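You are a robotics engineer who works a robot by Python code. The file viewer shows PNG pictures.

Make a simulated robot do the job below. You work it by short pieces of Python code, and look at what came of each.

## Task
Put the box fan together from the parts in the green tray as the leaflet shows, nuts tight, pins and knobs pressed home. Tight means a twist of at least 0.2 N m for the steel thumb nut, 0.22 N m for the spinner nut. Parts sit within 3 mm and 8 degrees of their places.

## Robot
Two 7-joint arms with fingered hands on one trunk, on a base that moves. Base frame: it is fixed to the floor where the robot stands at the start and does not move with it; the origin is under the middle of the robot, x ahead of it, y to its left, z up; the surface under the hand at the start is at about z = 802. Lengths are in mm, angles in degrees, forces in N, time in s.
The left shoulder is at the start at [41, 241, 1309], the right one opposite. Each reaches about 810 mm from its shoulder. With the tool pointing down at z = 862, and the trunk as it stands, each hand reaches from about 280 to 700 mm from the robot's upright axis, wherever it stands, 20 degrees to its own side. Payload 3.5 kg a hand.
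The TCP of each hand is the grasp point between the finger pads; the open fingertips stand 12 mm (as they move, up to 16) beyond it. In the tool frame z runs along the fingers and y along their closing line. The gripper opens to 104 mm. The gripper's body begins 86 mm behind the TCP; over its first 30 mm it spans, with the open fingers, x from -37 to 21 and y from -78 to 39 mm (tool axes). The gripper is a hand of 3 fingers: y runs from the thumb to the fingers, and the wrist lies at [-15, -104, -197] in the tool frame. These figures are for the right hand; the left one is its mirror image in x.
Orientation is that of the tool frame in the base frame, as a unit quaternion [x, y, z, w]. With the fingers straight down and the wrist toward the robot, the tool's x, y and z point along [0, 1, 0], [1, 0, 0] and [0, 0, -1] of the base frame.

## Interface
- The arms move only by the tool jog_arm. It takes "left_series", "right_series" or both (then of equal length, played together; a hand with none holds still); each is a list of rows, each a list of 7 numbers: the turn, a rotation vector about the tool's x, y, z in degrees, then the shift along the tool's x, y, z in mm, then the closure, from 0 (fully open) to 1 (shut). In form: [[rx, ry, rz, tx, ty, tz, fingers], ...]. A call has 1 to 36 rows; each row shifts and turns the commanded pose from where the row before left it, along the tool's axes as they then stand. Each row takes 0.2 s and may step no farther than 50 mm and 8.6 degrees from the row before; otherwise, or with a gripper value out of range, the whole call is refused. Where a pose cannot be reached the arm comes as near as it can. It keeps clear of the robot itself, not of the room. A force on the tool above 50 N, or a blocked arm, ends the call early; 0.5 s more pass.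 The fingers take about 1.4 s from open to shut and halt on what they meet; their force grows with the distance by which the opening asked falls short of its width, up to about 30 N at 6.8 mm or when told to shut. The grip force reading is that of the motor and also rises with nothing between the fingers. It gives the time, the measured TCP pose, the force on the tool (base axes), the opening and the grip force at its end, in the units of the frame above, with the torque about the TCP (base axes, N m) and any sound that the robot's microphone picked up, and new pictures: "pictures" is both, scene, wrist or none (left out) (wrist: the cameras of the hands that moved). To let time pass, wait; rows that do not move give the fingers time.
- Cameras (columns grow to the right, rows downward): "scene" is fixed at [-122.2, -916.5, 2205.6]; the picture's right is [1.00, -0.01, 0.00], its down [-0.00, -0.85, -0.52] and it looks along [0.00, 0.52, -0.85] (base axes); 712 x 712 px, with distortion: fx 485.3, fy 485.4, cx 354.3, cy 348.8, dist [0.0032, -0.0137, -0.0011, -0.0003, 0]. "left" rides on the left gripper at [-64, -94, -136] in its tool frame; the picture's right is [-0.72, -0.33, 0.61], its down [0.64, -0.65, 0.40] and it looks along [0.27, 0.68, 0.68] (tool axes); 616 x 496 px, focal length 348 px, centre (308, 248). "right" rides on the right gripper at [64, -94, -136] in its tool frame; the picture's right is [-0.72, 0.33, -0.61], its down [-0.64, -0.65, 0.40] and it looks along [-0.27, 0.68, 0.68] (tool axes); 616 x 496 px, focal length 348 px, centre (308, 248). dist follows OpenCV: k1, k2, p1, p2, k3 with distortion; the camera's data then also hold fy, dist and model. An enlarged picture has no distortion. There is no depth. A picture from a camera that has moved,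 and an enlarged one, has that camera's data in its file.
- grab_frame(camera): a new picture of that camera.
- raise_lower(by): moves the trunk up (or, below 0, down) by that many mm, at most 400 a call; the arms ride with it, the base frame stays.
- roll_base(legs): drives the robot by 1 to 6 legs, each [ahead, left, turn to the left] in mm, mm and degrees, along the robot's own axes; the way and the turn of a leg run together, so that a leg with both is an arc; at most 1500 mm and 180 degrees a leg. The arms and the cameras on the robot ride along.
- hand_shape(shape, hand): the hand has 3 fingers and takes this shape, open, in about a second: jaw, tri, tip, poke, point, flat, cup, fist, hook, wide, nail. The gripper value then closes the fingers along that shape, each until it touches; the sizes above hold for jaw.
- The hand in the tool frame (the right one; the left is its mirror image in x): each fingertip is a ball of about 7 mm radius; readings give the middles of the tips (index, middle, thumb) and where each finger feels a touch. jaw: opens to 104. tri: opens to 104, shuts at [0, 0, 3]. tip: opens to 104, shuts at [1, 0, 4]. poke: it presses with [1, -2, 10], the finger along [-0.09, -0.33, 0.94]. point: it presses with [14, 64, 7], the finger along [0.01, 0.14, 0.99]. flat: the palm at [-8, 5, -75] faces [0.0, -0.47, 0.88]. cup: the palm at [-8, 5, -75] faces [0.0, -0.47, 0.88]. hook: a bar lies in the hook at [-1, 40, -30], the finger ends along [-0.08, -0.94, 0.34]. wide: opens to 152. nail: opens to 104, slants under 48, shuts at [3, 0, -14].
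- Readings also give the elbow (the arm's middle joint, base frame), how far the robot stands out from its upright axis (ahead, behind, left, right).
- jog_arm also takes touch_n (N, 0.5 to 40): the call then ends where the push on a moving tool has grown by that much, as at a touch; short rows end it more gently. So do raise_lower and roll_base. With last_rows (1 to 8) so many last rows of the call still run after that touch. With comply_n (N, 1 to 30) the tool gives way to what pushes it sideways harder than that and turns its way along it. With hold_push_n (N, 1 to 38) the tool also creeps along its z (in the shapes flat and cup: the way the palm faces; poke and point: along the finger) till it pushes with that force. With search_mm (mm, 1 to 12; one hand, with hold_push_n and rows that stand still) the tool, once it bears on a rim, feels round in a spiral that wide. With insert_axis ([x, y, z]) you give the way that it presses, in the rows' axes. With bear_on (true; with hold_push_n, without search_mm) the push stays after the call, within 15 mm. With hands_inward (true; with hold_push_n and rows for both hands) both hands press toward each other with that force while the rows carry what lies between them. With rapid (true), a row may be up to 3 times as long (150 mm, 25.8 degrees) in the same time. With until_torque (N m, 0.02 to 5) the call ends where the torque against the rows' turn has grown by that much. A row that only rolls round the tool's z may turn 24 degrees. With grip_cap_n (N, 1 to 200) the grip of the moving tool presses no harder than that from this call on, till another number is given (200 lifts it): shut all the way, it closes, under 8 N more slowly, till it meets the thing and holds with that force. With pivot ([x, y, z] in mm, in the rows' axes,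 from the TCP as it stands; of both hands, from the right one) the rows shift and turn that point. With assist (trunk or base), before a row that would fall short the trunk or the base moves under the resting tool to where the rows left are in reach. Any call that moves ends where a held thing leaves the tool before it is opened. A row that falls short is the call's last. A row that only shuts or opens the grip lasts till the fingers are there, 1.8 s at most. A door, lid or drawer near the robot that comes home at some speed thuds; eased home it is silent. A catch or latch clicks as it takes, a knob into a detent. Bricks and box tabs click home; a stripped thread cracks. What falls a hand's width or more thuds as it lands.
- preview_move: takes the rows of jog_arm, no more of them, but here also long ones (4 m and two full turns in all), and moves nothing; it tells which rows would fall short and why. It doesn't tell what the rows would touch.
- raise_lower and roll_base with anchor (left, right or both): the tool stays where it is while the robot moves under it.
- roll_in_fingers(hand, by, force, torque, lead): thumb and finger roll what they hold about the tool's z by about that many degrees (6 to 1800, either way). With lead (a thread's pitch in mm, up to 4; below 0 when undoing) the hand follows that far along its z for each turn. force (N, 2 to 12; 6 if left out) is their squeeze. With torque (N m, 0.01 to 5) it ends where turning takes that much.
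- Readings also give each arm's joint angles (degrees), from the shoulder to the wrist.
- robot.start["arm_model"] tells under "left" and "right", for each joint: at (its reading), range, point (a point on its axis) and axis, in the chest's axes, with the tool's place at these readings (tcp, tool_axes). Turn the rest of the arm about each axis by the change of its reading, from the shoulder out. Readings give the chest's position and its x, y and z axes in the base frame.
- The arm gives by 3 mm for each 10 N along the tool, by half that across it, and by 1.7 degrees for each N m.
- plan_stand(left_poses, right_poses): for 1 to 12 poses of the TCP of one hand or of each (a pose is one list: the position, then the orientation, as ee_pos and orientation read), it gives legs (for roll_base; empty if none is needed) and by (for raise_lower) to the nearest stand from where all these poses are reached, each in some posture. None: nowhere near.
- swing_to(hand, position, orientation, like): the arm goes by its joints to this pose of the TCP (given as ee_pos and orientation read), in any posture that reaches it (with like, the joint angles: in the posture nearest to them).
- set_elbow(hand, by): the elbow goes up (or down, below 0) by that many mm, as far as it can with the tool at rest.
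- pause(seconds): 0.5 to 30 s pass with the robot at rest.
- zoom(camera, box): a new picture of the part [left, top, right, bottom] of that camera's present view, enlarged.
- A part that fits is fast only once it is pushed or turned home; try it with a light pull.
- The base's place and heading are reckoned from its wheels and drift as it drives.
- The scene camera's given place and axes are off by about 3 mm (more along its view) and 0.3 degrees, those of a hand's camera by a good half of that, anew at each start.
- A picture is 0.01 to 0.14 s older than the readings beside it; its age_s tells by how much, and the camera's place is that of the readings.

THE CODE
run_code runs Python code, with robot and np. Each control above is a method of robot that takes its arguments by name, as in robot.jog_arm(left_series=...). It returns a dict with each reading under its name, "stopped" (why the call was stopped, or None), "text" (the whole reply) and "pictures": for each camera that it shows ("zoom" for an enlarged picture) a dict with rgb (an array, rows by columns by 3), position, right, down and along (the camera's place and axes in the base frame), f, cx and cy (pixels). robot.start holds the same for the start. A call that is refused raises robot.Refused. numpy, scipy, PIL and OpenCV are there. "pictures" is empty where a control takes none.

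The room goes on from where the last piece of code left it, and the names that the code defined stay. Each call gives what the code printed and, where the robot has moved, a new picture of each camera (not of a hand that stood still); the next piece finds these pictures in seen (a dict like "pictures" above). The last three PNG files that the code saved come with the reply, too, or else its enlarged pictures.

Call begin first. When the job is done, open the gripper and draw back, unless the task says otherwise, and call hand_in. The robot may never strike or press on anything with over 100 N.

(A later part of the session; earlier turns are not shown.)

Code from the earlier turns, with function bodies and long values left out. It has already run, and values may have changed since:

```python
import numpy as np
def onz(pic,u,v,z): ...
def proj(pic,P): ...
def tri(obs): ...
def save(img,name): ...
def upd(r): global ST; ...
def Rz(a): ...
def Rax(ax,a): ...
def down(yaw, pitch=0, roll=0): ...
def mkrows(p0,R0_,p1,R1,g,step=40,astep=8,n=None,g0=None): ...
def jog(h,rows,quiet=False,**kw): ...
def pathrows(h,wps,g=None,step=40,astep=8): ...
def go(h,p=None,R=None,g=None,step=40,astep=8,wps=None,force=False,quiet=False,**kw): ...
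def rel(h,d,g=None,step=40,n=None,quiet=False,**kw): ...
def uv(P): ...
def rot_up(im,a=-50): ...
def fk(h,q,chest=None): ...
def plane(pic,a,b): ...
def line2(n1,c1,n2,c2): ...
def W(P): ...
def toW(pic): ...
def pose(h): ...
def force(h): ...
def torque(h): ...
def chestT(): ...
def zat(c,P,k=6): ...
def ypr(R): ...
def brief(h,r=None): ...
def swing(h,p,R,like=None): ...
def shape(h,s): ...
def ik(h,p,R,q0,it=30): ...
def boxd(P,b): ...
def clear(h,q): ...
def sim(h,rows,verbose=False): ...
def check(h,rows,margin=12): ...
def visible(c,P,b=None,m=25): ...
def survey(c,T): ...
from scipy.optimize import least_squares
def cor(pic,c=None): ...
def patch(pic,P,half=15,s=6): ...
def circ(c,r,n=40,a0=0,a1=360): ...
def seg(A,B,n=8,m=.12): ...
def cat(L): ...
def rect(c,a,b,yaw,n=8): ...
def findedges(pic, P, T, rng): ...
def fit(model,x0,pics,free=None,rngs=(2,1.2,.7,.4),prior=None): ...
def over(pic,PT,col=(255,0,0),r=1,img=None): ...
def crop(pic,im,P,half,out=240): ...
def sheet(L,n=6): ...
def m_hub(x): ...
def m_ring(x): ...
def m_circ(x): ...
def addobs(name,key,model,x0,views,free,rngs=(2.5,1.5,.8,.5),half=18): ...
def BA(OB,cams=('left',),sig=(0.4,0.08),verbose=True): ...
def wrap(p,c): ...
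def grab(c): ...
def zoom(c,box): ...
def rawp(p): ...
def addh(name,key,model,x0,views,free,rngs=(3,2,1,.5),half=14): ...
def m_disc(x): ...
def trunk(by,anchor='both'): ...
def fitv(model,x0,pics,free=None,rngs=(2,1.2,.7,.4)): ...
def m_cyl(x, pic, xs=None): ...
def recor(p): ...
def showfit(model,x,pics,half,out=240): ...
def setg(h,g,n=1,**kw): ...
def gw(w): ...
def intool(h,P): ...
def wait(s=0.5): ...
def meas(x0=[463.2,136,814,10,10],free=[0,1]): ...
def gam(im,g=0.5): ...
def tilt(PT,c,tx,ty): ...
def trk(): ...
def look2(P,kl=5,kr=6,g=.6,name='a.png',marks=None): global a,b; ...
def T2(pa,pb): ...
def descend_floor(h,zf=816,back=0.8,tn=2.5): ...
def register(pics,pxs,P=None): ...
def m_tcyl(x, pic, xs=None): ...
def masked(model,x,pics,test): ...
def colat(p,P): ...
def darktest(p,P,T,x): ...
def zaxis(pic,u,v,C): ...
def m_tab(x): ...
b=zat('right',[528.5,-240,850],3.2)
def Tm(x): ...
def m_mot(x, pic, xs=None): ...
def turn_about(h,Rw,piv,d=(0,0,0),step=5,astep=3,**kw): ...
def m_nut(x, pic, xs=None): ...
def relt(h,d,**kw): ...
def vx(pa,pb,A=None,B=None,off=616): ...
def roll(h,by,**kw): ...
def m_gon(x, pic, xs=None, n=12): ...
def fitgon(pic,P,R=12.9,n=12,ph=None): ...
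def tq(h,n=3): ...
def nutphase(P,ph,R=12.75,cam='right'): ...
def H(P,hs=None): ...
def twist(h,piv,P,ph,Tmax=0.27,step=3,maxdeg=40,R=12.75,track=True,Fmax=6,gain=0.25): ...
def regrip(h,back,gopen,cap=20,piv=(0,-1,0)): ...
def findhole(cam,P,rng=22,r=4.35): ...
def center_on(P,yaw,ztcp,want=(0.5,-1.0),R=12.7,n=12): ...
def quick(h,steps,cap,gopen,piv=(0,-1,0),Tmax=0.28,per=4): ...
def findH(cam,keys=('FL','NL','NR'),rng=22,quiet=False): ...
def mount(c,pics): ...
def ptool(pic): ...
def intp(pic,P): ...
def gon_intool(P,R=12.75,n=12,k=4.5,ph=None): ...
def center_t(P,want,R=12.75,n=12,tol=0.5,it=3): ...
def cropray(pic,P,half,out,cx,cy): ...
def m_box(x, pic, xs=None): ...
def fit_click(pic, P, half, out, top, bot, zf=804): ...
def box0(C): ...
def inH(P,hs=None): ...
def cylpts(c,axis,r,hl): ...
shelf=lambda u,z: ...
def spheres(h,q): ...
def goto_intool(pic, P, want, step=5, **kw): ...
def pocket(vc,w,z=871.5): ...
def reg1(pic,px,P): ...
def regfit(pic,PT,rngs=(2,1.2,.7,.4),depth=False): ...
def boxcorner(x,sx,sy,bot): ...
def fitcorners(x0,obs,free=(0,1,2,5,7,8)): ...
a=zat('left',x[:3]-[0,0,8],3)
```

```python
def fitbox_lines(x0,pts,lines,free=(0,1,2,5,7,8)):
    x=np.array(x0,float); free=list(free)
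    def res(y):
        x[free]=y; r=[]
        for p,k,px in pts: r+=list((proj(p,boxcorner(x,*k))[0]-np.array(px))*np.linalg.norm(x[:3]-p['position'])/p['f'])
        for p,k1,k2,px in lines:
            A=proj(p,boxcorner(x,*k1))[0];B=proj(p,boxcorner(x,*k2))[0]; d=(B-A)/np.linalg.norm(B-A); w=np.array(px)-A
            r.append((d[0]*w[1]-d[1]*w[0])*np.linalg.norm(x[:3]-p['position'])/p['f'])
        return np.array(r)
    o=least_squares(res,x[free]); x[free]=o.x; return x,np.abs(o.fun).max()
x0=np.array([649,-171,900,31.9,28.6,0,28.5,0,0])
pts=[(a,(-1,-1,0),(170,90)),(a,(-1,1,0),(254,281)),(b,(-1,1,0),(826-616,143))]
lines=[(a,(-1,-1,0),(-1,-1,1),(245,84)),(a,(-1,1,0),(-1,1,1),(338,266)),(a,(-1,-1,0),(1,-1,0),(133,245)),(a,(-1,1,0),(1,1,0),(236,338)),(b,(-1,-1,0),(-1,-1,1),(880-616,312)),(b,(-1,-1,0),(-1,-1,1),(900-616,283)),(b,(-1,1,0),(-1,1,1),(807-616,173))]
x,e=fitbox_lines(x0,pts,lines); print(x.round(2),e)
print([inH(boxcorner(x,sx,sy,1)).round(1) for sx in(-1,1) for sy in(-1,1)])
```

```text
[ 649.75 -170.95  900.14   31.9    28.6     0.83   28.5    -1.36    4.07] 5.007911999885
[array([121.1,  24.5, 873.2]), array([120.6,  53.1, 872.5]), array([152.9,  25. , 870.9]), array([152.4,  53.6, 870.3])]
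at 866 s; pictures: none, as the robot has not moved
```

```python
lines2=lines+[(b,(-1,1,0),(-1,1,1),(826-616,143))]
x,e=fitbox_lines(x0,pts[:2],lines2); print(x.round(2),e)
print([inH(boxcorner(x,sx,sy,1)).round(1) for sx in(-1,1) for sy in(-1,1)])
C=[boxcorner(x,sx,sy,bt) for sx in(-1,1) for sy in(-1,1) for bt in(0,1)]
E=cat([seg(C[i],C[j],10) for i,j in[(0,1),(2,3),(4,5),(6,7),(0,2),(2,6),(6,4),(4,0),(1,3),(3,7),(7,5),(5,1)]])
save(np.hstack([over(p_,E,img=gam(p_['rgb'],.6),r=.8) for p_ in(a,b)]),'a.png')
```

```text
[ 650.72 -170.52  901.28   31.9    28.6     0.4    28.5     0.6     6.74] 0.284257165098032
[array([120.7,  26. , 874.7]), array([120.4,  54.6, 875. ]), array([152.4,  26.3, 870.9]), array([152.1,  54.9, 871.3])]
at 866 s; pictures: a.png
```

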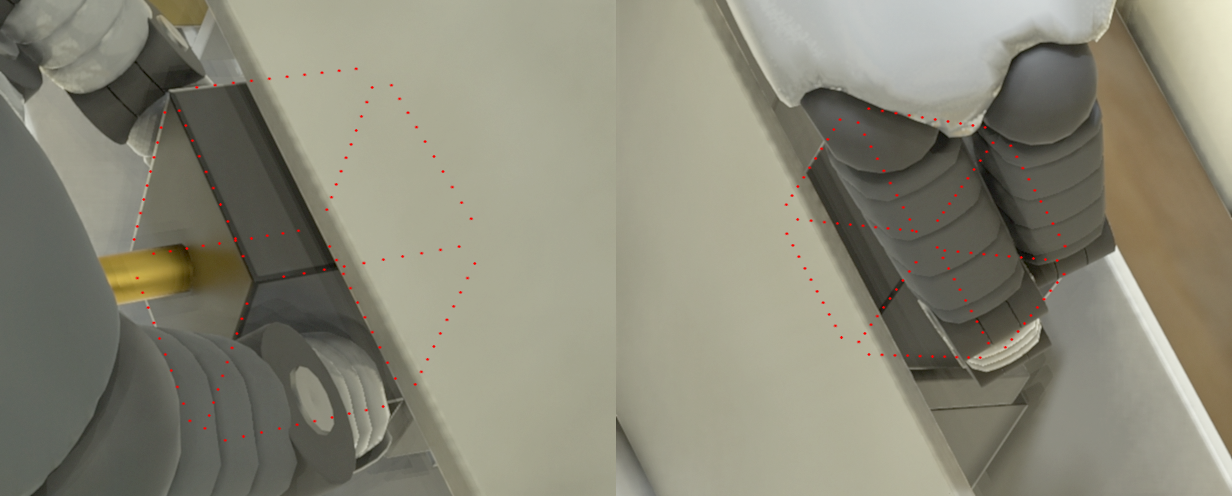

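```python
rel('left',[0,0,0.7],step=1,quiet=True)
rel('left',[2.5,0,0],step=.6,touch_n=3); wait(.5)
r=rel('left',[0,0,-10],step=1,touch_n=3)
wait(.5); print(pose('left')[0],force('left'))
look2(H([138,40,885]),4,5,0.6)
```

```text
left t=867.5 p=[ 651.18 -176.11  890.9 ] ypr=[-89.85  -0.03  32.01] F=[-0.8  0.6  1. ] T=[ 0.01 -0.02 -0.03] w=22.3 gf=11.3 elb=[ 427.  173. 1105.]
  left_touch: [[-1.1, 12.9, 4.4], None, [-0.3, -15.8, 3.6]]
left t=870.7 p=[ 650.44 -175.8   884.2 ] ypr=[-89.85  -0.03  32.01] F=[0.  1.2 0.5] T=[-0.02  0.01 -0.03] w=22.3 gf=10.9 elb=[ 426.  172. 1099.]
  STOPPED: stopped in row 10 (left hand): the force on the tool changed by as much as was asked; the commanded pose now lies on the row's line, as far along as the tool got
  left_touch: [[-1.0, 13.2, 4.1], None, [0.4, -16.0, 3.3]]
  stopped in row 10 (left hand): the force on the tool changed by as much as was asked; the commanded pose now lies on the row's line, as far along as the tool got
[ 650.44 -175.8   884.2 ] [-1.   0.5  0.8]
at 871 s; pictures: scene, left, a.png
```

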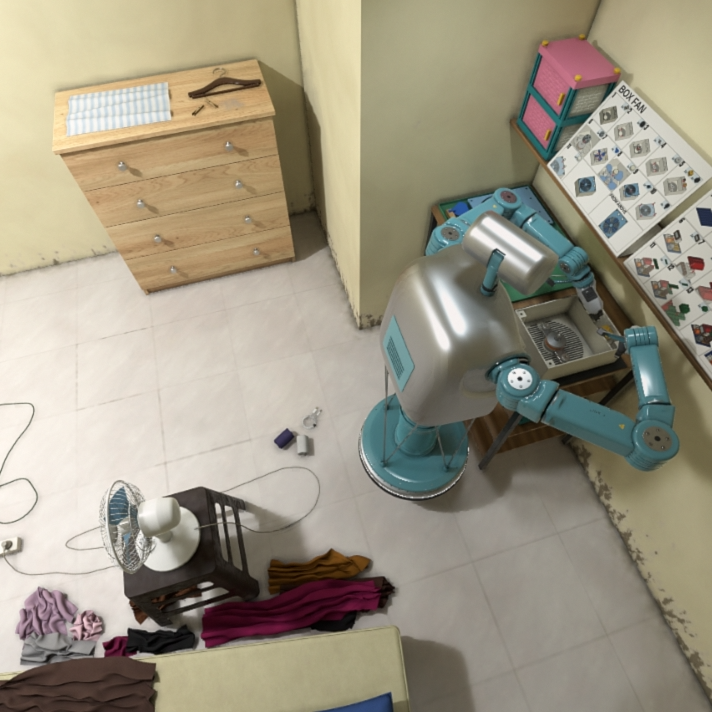

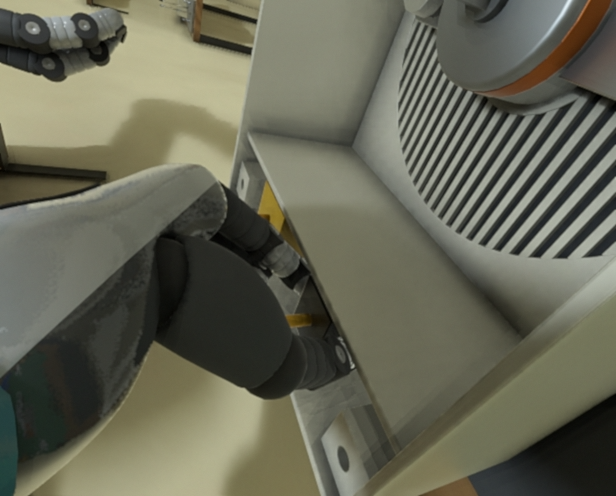

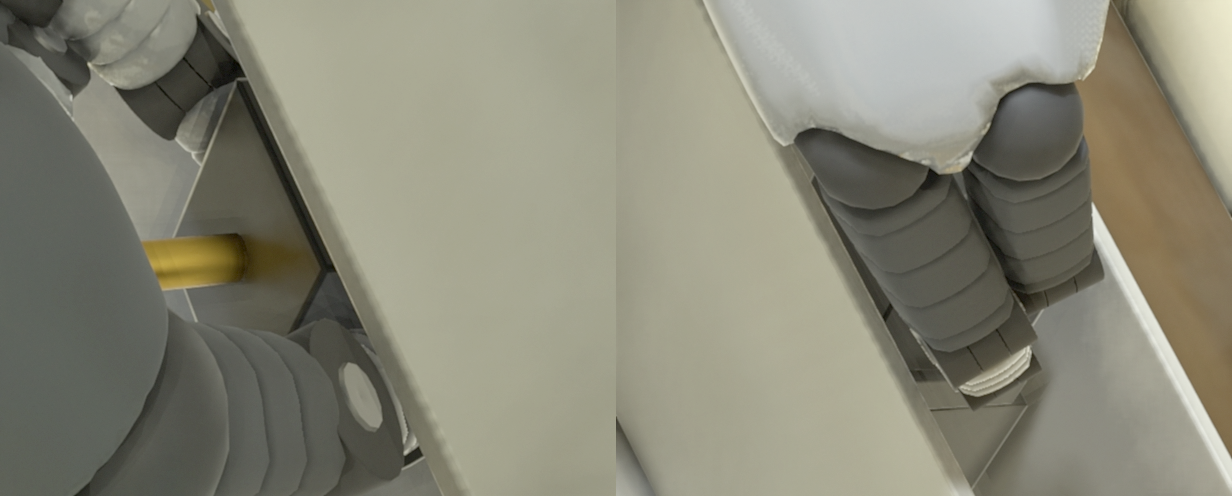

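```python
setg('left',0.6); wait(.5)
rel('left',[-6,0,20],step=5,touch_n=4)
rel('left',[-30,0,35],step=15)
wait(.5)
look2(H([138,20,890]),2.5,3.5,0.6)
```

```text
w 39.8 gf 0.0 tips [[0.5, 28.0, 4.7], [8.9, -4.1, -48.7], [-0.6, -29.2, 2.6]] {'left_mean force': [-0.3, 0.12, 0.25], 'right_mean force': [-0.09, 0.11, -0.02]}
left t=874.9 p=[ 645.44 -173.63  904.8 ] ypr=[-89.85  -0.03  32.01] F=[-0.4 -0.8  0.5] T=[ 0.    0.01 -0.02] w=39.3 gf=0.0 elb=[ 427.  178. 1112.]
left t=876.2 p=[ 617.38 -174.64  940.4 ] ypr=[-89.85  -0.03  32.01] F=[-0.2 -0.2 -0.3] T=[ 0.01 -0.02  0.  ] w=39.1 gf=0.2 elb=[ 420.  190. 1124.]
at 877 s; pictures: scene, left, a.png
```

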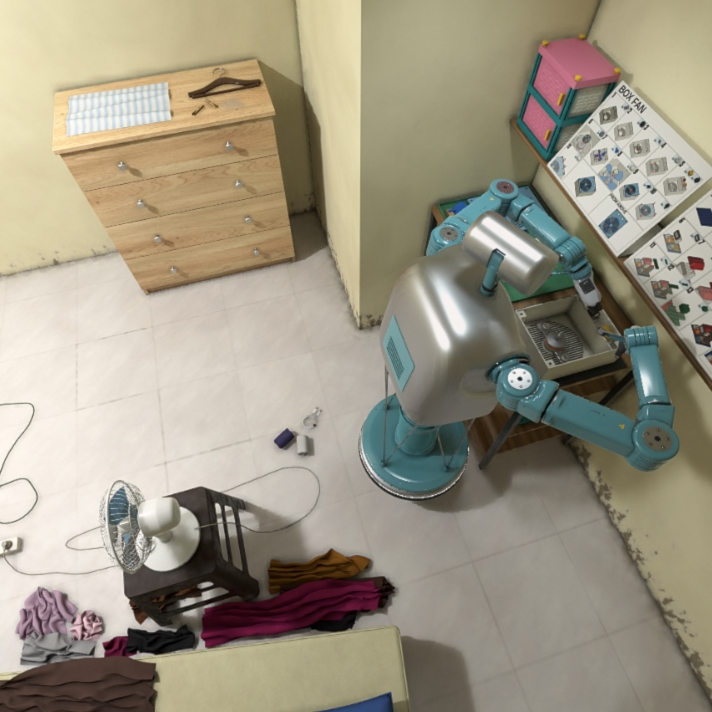

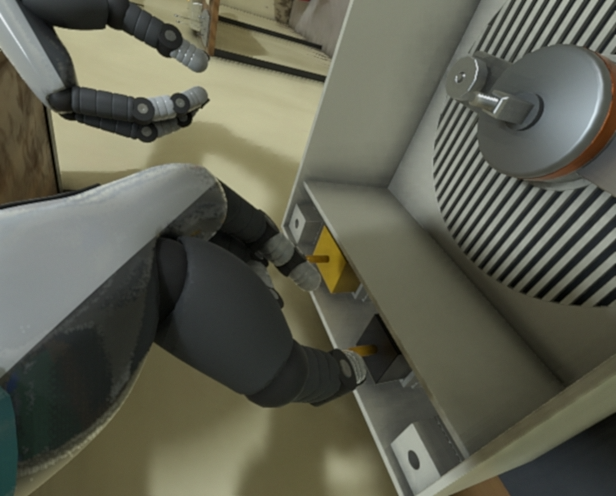

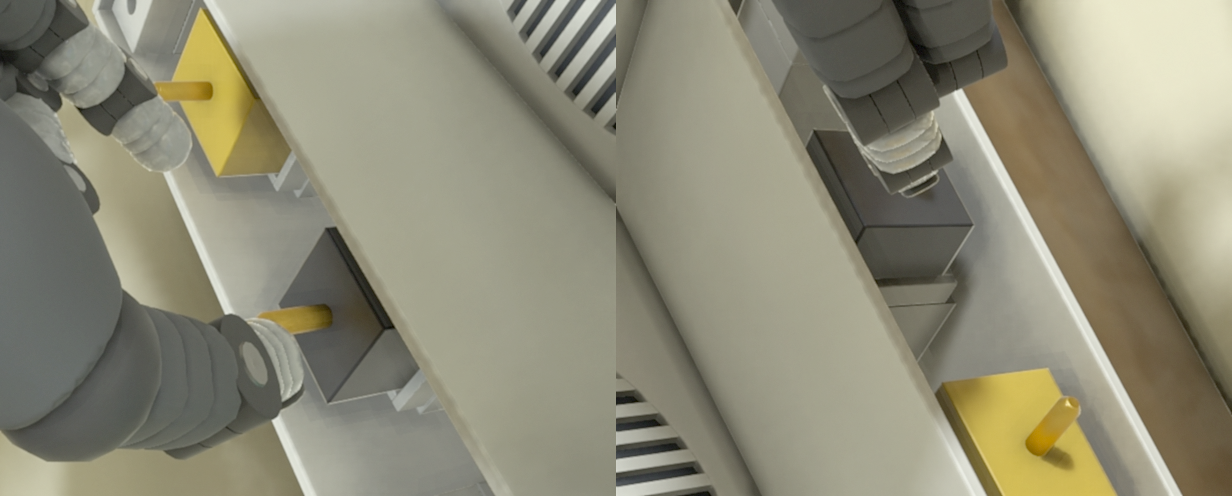

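```python
for pa,pb in [((327,228),(864,226)),((279,304),(973,225)),((385,329),(815,130)),((254,97),(944,382)),((218,176),(1048,369))]:
    print(inH(T2(pa,pb)))
go('right',(520,-385,1020),down(60,-3),step=25)
wait(.5)
hr=findH('right'); print(hr)
look2(H([0,0,865]),6,8,0.7)
```

```text
[ 633.67 -185.82  893.33] [0.96, 0.96]
[122.72  24.8  893.33]
[ 665.04 -186.02  893.34] [0.97, 0.97]
[154.1   24.68 893.34]
[ 634.14 -157.66  893.28] [0.82, 0.82]
[123.12  52.96 893.28]
[ 632.27 -230.82  893.78] [0.8, 0.8]
[121.44 -20.21 893.78]
[ 664.01 -230.51  893.33] [0.94, 0.94]
[153.18 -19.81 893.33]
right t=878.0 p=[ 519.6  -385.76 1019.5 ] ypr=[59.97 -2.52 -0.19] F=[-0.9 -0.5 -0.1] T=[ 0.03  0.01 -0.01] w=10.0 gf=0.0 elb=[ 320. -699. 1182.]
right FL [ 675.25 -104.94  896.7 ] 0.53 0.2
right NL [ 412.28 -115.06  896.7 ] 0.96 0.04
right NR [ 411.03 -309.36  896.7 ] 0.94 0.03
right [ 509.36 -212.84   -0.37] 0.55
[ 509.36 -212.84   -0.37]
at 878 s; pictures: scene, right, a.png
```

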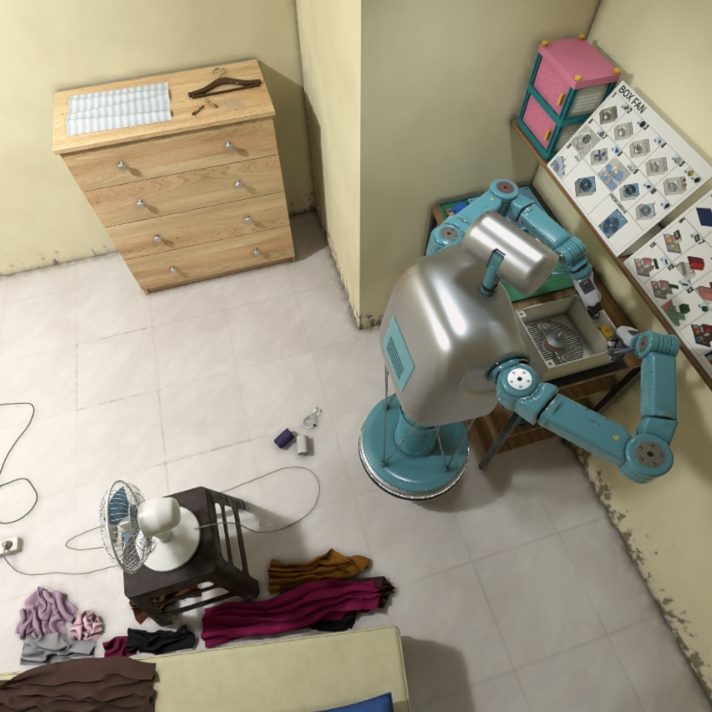

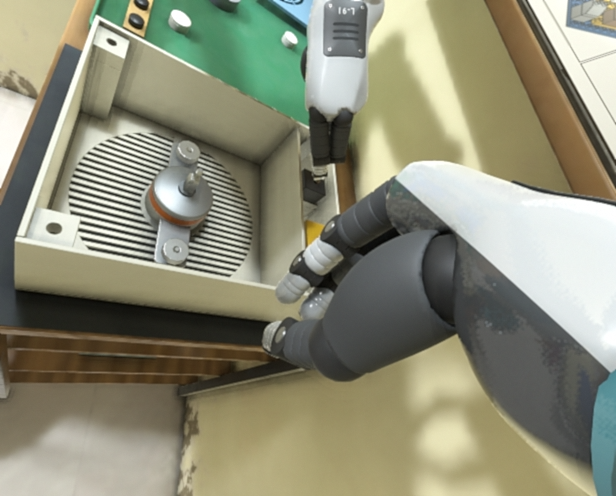

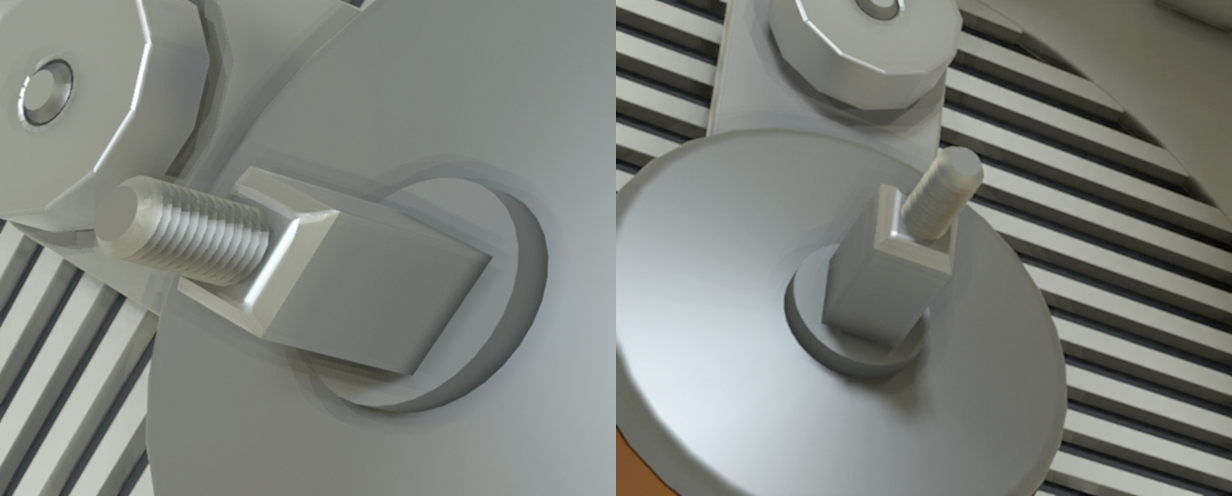

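```python
obs=[(a,(-1,-1,0),np.array([251,167])),(a,(-1,1,0),np.array([339,211])),(a,(1,1,0),np.array([262,336])),(a,(1,-1,0),np.array([178,290])),(a,(-1,1,1),np.array([492,257])),(a,(1,1,1),np.array([412,374])),
(b,(-1,1,0),np.array([880-616,184])),(b,(-1,-1,0),np.array([875-616,248])),(b,(1,-1,0),np.array([951-616,276])),(b,(-1,-1,1),np.array([823-616,320])),(b,(1,-1,1),np.array([893-616,347]))]
x,e=fitcorners(np.array([511,-210,868,10,10,0,20,0,0]),obs,(0,1,2,3,4,5,6)); print(x.round(2),e); xsq=x.copy()
for cam in(a,b):
    x,e=fitcorners(xsq,[o for o in obs if o[0] is cam],(0,1,5)); print(x.round(2),e)
print('tip',T2((116,213),(962,162)))
go('left',wps=[((560,-150,960),down(-80,0,25)),((540,100,960),down(-45,0,5)),((541,229,900),down(-45,0,0))],step=30)
wait(.5)
a=zat('left',[541.1,229,820],3); save(gam(a['rgb'],.6),'a.png')
```

```text
[ 510.96 -211.    869.02   10.12    9.46   -6.59   19.31    0.      0.  ] 3.452326619395051
[ 512.27 -211.15  869.02   10.12    9.46    0.06   19.31    0.      0.  ] 0.31748270160362335
[ 508.41 -211.06  869.02   10.12    9.46   -1.03   19.31    0.      0.  ] 0.5112710602683369
[ 510.23 -210.88  884.72] [2.06, 2.06]
tip [ 510.23 -210.88  884.72]
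left t=882.3 p=[536.94 229.07 901.3 ] ypr=[-45.07  -0.31  -0.08] F=[0.1 0.3 0.1] T=[ 0.02  0.02 -0.01] w=39.1 gf=0.1 elb=[ 199.  333. 1141.]
at 883 s; pictures: scene, left, a.png
```

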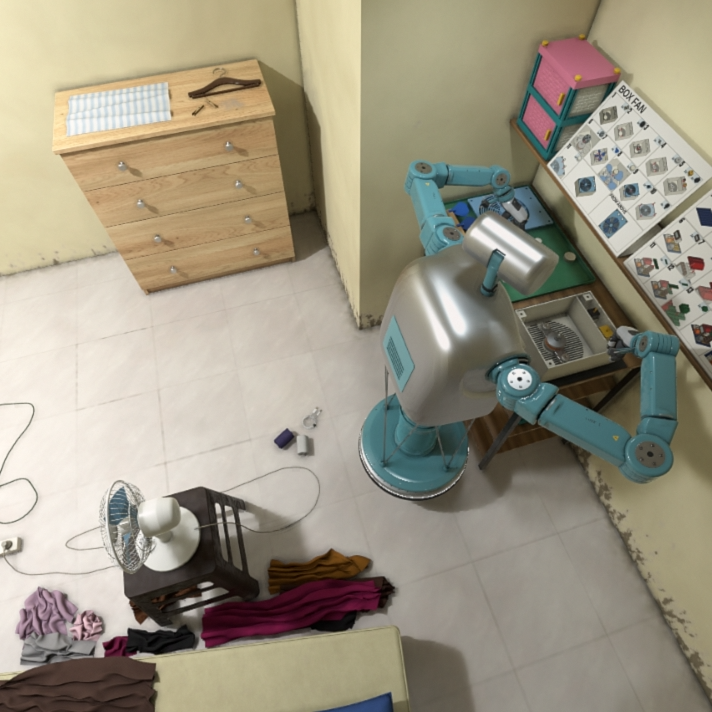

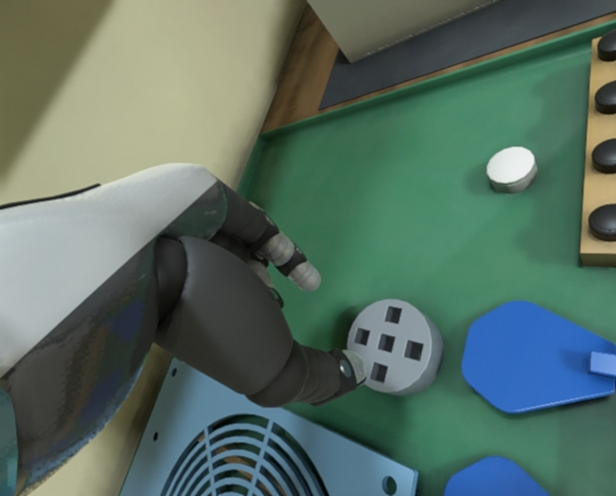

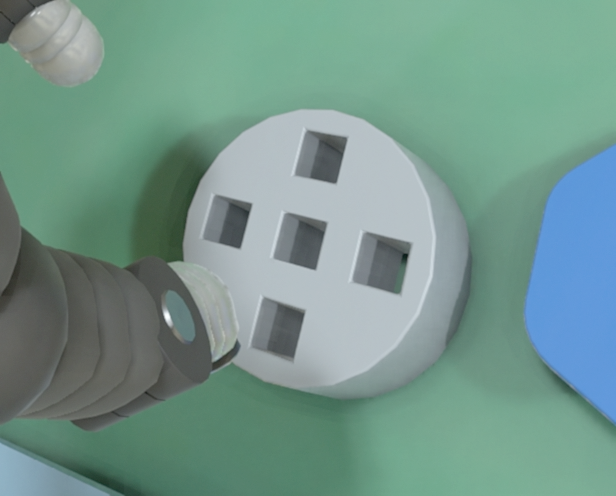

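```python
h1=a
shape('left','tri'); setg('left',0.2)
go('left',(541,229,862),down(-45,0,0),step=15); wait(.5)
h2=zat('left',[541.1,229,820],2.5)
xh0=np.array([541.1,229,824,-2.5,10.7,19.1])
for pics in([h1],[h2],[h1,h2]):
    r=fit(m_hub,xh0,pics,free=[0,1,3] if len(pics)==1 else None); print(r)
xh=r[0] if isinstance(r,tuple) else r
save(np.hstack([over(p_,m_hub(xh),img=gam(p_['rgb'],.6),r=.8) for p_ in(h1,h2)]),'a.png')
```

```text
left t=883.7 p=[537.05 228.73 901.3 ] ypr=[-45.07  -0.35   0.08] F=[-0.7  0.  -0.3] T=[ 0.02 -0.02 -0.01] w=95.2 gf=0.1 elb=[ 199.  333. 1141.]
[[-8.9, 56.5, 3.1], [9.5, 52.9, 4.3], [-0.5, -58.8, 1.9]]
w 83.9 gf 0.1 tips [[-8.6, 48.2, 3.7], [9.0, 47.6, 4.4], [0.4, -48.7, 3.6]] {'left_mean force': [0.1, 0.0, -0.17], 'right_mean force': [-0.08, -0.05, -0.01]}
left t=886.1 p=[543.44 230.33 863.6 ] ypr=[-44.56   0.12   0.2 ] F=[-0.4 -0.9  0. ] T=[ 0.    0.   -0.01] w=84.6 gf=0.0 elb=[ 209.  333. 1131.]
(array([541.19, 228.1 , 824.  ,  -2.43,  10.7 ,  19.1 ]), 0.05380781363825984)
(array([539.11, 227.81, 824.  ,  -2.51,  10.7 ,  19.1 ]), 0.029876801859075104)
(array([528.33, 230.71, 847.89,  -2.43,   9.42,  17.  ]), 0.05623974281967252)
at 887 s; pictures: scene, left, a.png
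```

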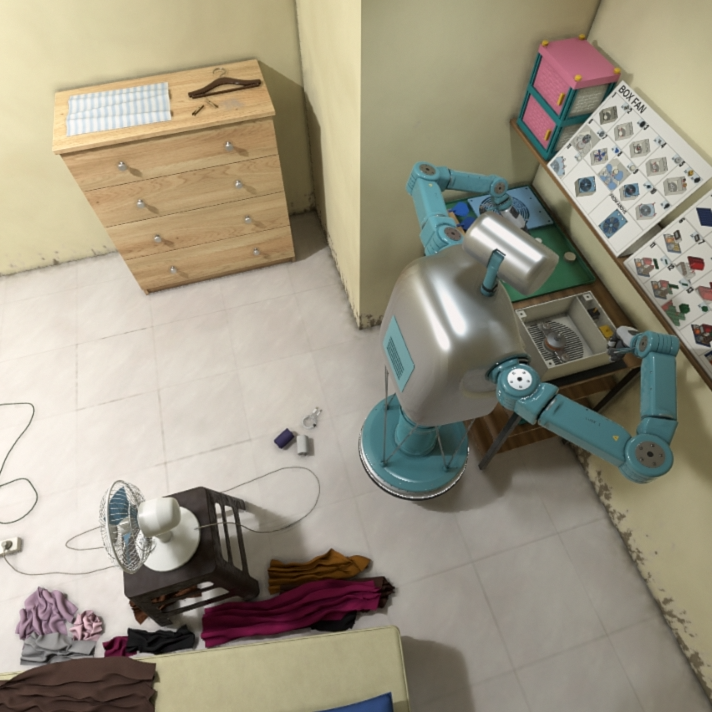

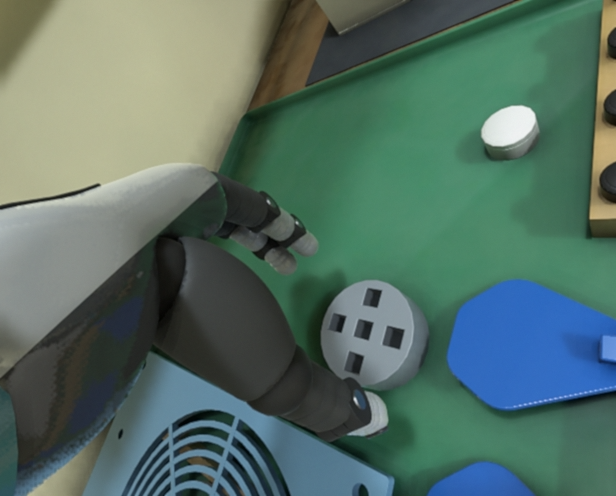

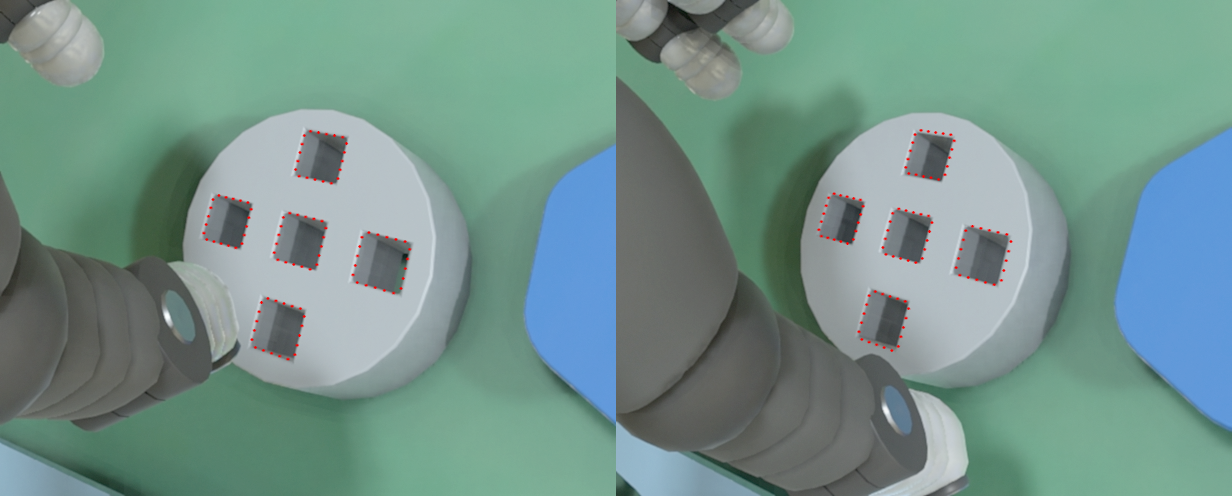

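```python
R=down(-45,0,0)
go('left',(540.5,228.5,835),R,step=10,quiet=True)
go('left',(540.5,228.5,821),R,step=3,touch_n=4); wait(.5)
setg('left',1.0,grip_cap_n=12); wait(.5)
print(pose('left')[0],force('left'))
rel('left',[0,0,20],step=5,touch_n=6); wait(.5)
def hubfit(cam,x0,k=2.5,free=[0,1,2,3]):
    p_=zat(cam,x0[:3],k); x,e=fit(m_hub,np.array(x0),[p_],free=free); return p_,x,e
p,Rr=pose('left')
h3,xh,e=hubfit('left',np.r_[p[0],p[1],p[2]+3.5,-2.5,10.7,19.1]); print(xh,e,intp(h3,xh[:3]))
save(over(h3,m_hub(xh),img=gam(h3['rgb'],.6),r=.8),'a.png')
```

```text
left t=889.2 p=[541.01 227.28 820.4 ] ypr=[-44.98   0.08   0.35] F=[-0.2 -0.9  0. ] T=[ 0.04 -0.04 -0.03] w=84.6 gf=0.1 elb=[ 218.  330. 1124.]
w 54.9 gf 11.8 tips [[-9.6, 30.9, 3.8], [8.9, 30.8, 3.6], [0.0, -39.4, 3.4]] {'left_mean force': [-0.04, 0.01, 0.0], 'left_touch': [[-7.9, 26.0, 3.5], [6.4, 25.8, 4.0], [-0.1, -34.0, 2.6]], 'right_mean force': [0.2, 0.03, -0.14]}
[541.01 227.28 820.3 ] [-0.6   0.07  0.5 ]
left t=893.3 p=[540.74 227.46 840.1 ] ypr=[-44.98   0.08   0.35] F=[ 0.7 -0.4 -1. ] T=[ 0.02 -0.01  0.  ] w=51.4 gf=12.0 elb=[ 211.  332. 1129.]
  left_touch: [[-8.6, 25.9, 3.7], [6.8, 25.0, 5.5], [0.2, -33.1, 3.4]]
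[539.76 230.65 845.15  -1.57  10.7   19.1 ] 0.06795410823111597 [ 0.76 -2.82 -4.5 ]
at 894 s; pictures: scene, left, a.png
```

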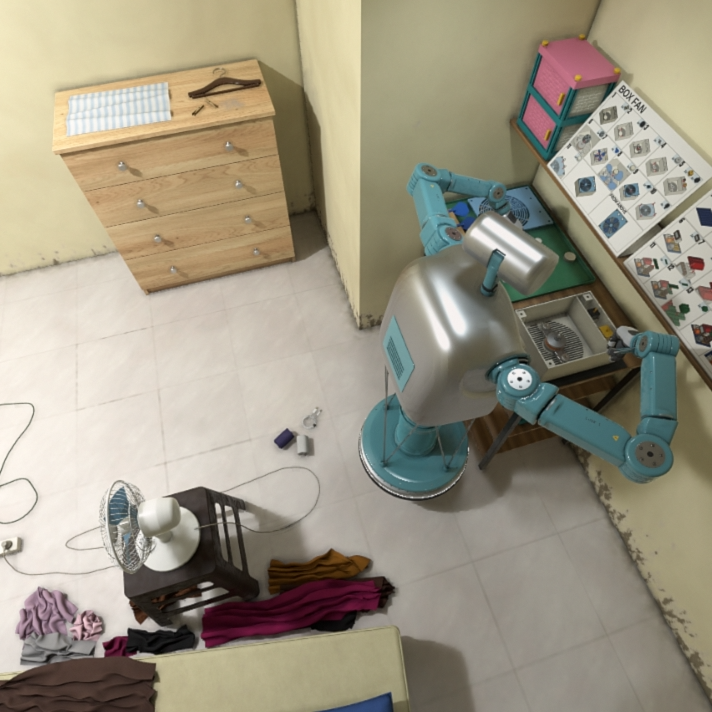

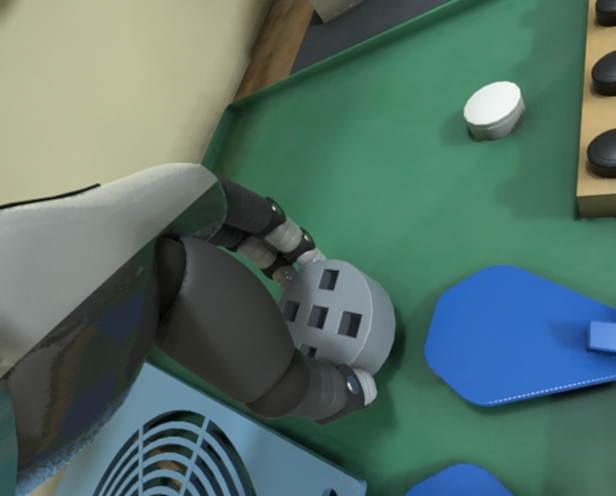

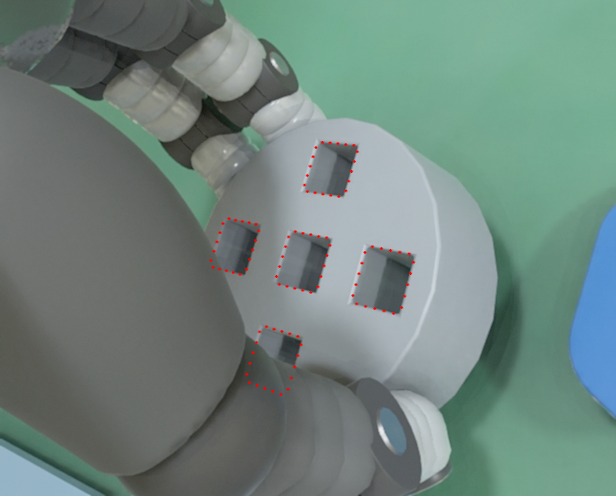

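```python
R=down(-43.8,0,0.3)
go('left',wps=[((541,229,940),R),((512,-213.3,940),R)],step=30)
go('left',(511.9,-213.3,912),R,step=6,touch_n=3); wait(.5)
look2(H([0,0,895]),3,5,0.7)
p=pose('left')[0]
hl,xl,e=hubfit('left',np.r_[p[0]-1.4,p[1]+2.5,p[2]+4.5,-.4,10.7,19.1]); print(xl,e,intp(hl,xl[:3]))
```

```text
left t=898.0 p=[ 509.3  -210.54  940.9 ] ypr=[-44.15  -0.06   0.57] F=[-1.1  0.   0.5] T=[-0.02 -0.   -0.02] w=51.6 gf=12.2 elb=[ 439.  146. 1107.]
  left_touch: [[-8.0, 25.7, 4.0], [7.0, 24.8, 3.7], [0.1, -33.8, 2.9]]
left t=899.6 p=[ 512.44 -215.18  910.  ] ypr=[-43.48   0.35  -0.08] F=[0.6 0.6 0.1] T=[0.02 0.   0.03] w=51.6 gf=11.5 elb=[ 436.  146. 1091.]
  left_touch: [[-8.2, 25.4, 4.0], [7.2, 25.2, 4.3], [0.5, -33.2, 2.8]]
[ 510.39 -213.5   916.11   -0.69   10.7    19.1 ] 0.06883472617527436 [ 0.54 -3.53 -4.86]
at 900 s; pictures: scene, left, a.png
```

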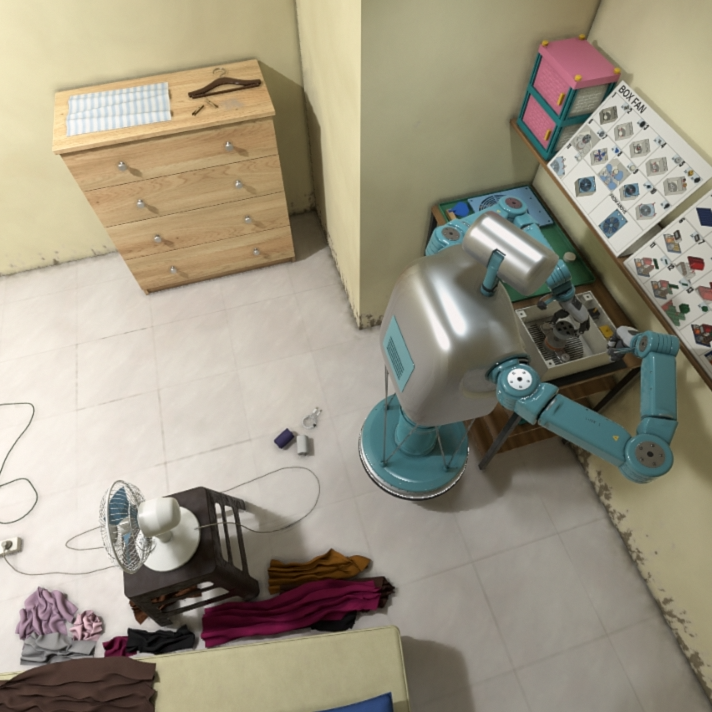

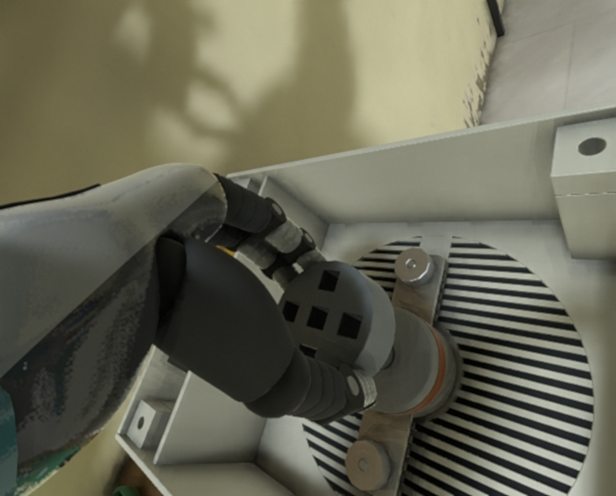

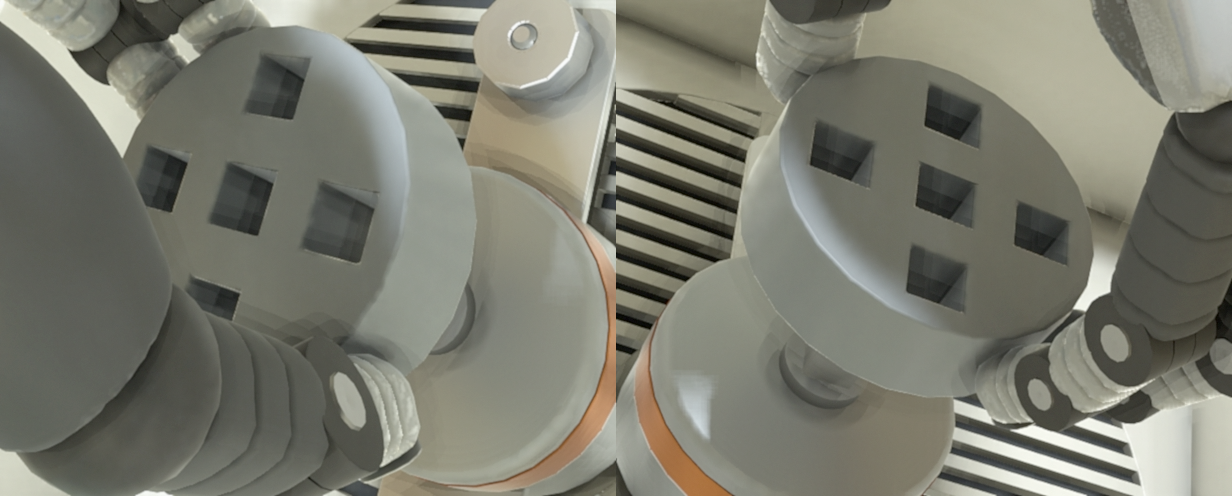

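```python
hub3=T2((245,199),(947,194))
L=[];Rr_=[]
for s in(-1,1):
    L.append(zat('left',H([0,64*s,836.3]),8)); Rr_.append(zat('right',H([0,64*s,836.3]),10))
save(np.vstack([np.hstack([gam(L[i]['rgb'],.7),gam(Rr_[i]['rgb'],.7)]) for i in(0,1)]),'a.png')
hr_,xr,e=hubfit('right',np.r_[hub3,-.4,10.7,19.1],k=5); print(xr,e)
```

```text
[ 507.81 -213.56  916.61] [1.31, 1.31]
[ 507.39 -212.6   913.96   -0.62   10.7    19.1 ] 0.038882233203176145
at 900 s; pictures: a.png
```

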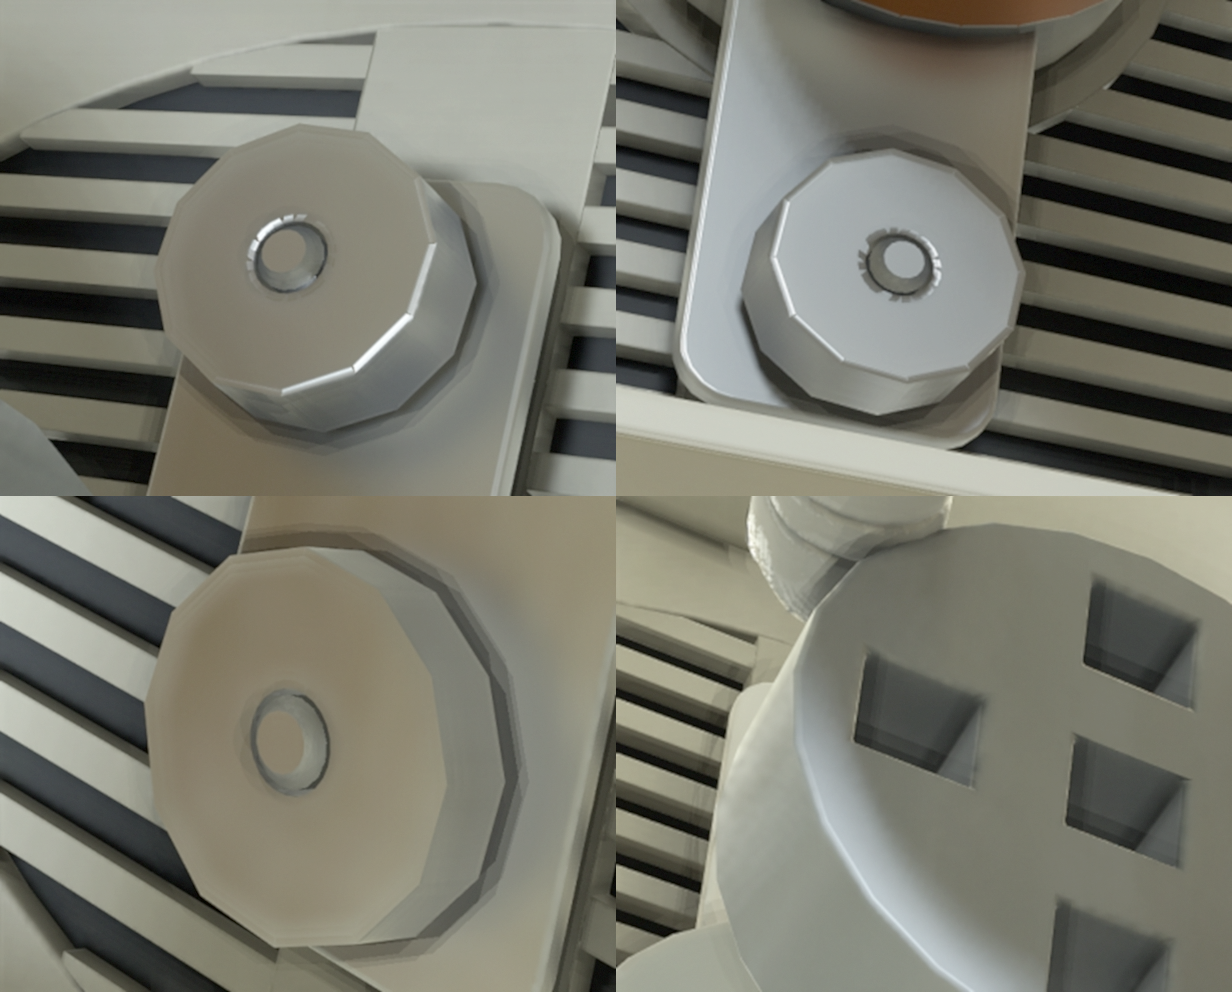

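```python
Pn,e=tri([(L[0],284,251),(Rr_[0],904-616,259)]); print(Pn,e)
print(onz(L[0],284,251,Pn[2]),onz(L[1],280,741-496,Pn[2]))
sh=Pn+np.array([0.3,64,0]); print('shaft',sh,'hub',hub3,'d',(sh-hub3)[:2])
```

```text
[ 510.94 -274.63  835.44] [1.87, 1.87]
[ 512.97 -274.39  835.44] [ 513.73 -145.97  835.44]
shaft [ 511.24 -210.63  835.44] hub [ 507.81 -213.56  916.61] d [3.43 2.92]
at 900 s; pictures: none, as the robot has not moved
```

```python
rel('left',[2.4,2.6,-5],step=2,quiet=True); wait(.5)
rel('left',[0,0,-18],step=1.5,touch_n=2.5); wait(.5)
look2(H([0,0,885]),4,6,0.6)
```

```text
left t=904.4 p=[ 514.52 -211.93  888.8 ] ypr=[-43.58   0.26  -0.02] F=[ 0.7 -0.2 -0.9] T=[-0.   -0.01 -0.02] w=51.6 gf=12.3 elb=[ 433.  149. 1076.]
  left_touch: [[-7.9, 24.9, 3.9], [6.8, 25.1, 4.0], [-0.9, -33.8, 3.5]]
at 905 s; pictures: scene, left, a.png
```

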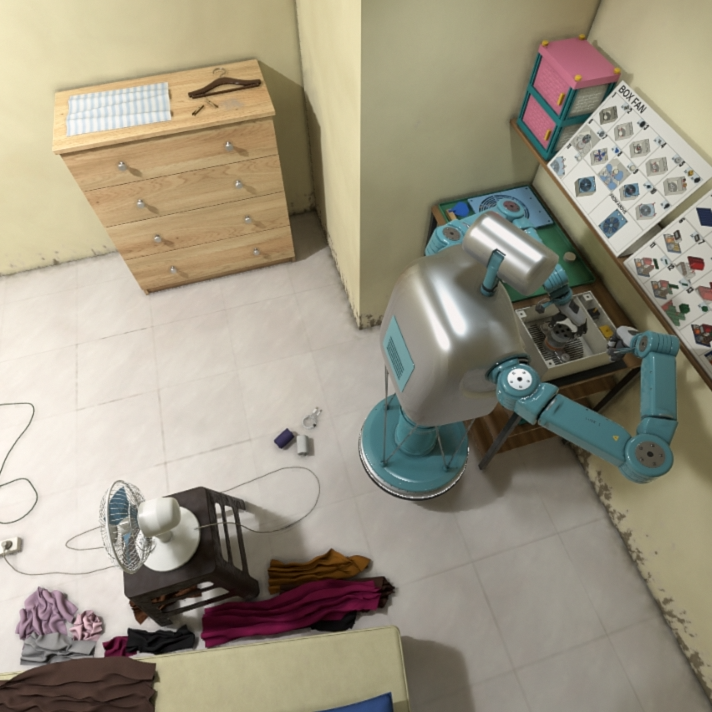

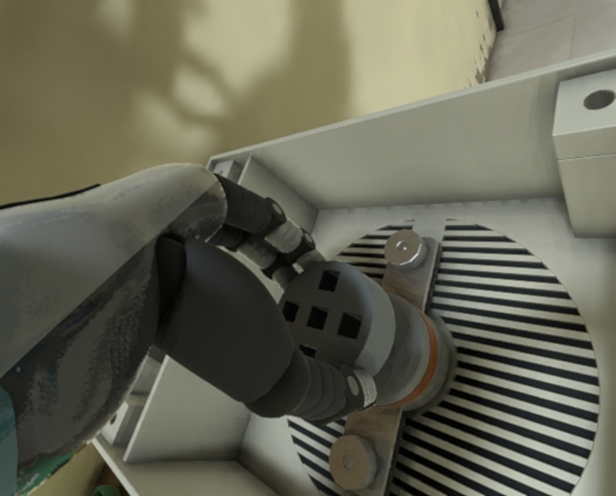

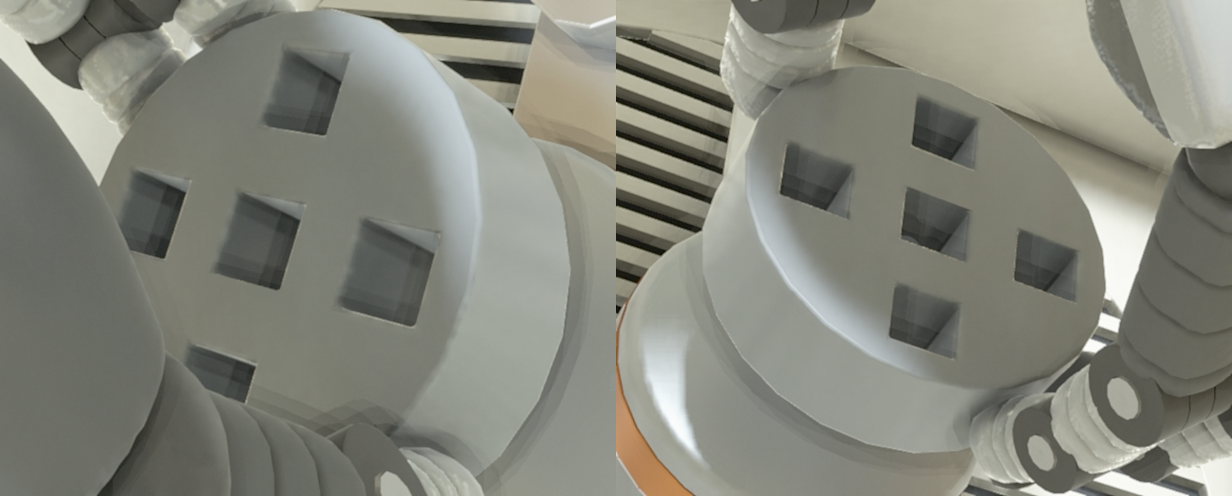

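```python
rel('left',[0,0,-28],step=1,touch_n=2.5); wait(.5); print(force('left'))
look2(H([0,0,875]),4,6,0.6)
```

```text
left t=906.4 p=[ 514.86 -213.28  885.4 ] ypr=[-43.48   0.31   0.08] F=[-0.1 -0.7 -0.2] T=[-0.02  0.03 -0.03] w=51.9 gf=12.7 elb=[ 433.  149. 1074.]
  STOPPED: stopped in row 5 (left hand): the force on the tool changed by as much as was asked; the commanded pose now lies on the row's line, as far along as the tool got
  left_touch: [[-8.6, 25.0, 3.8], [6.8, 25.1, 4.3], [0.4, -33.3, 3.4]]
  stopped in row 5 (left hand): the force on the tool changed by as much as was asked; the commanded pose now lies on the row's line, as far along as the tool got
[-1.   -0.23 -0.5 ]
at 907 s; pictures: scene, a.png
```

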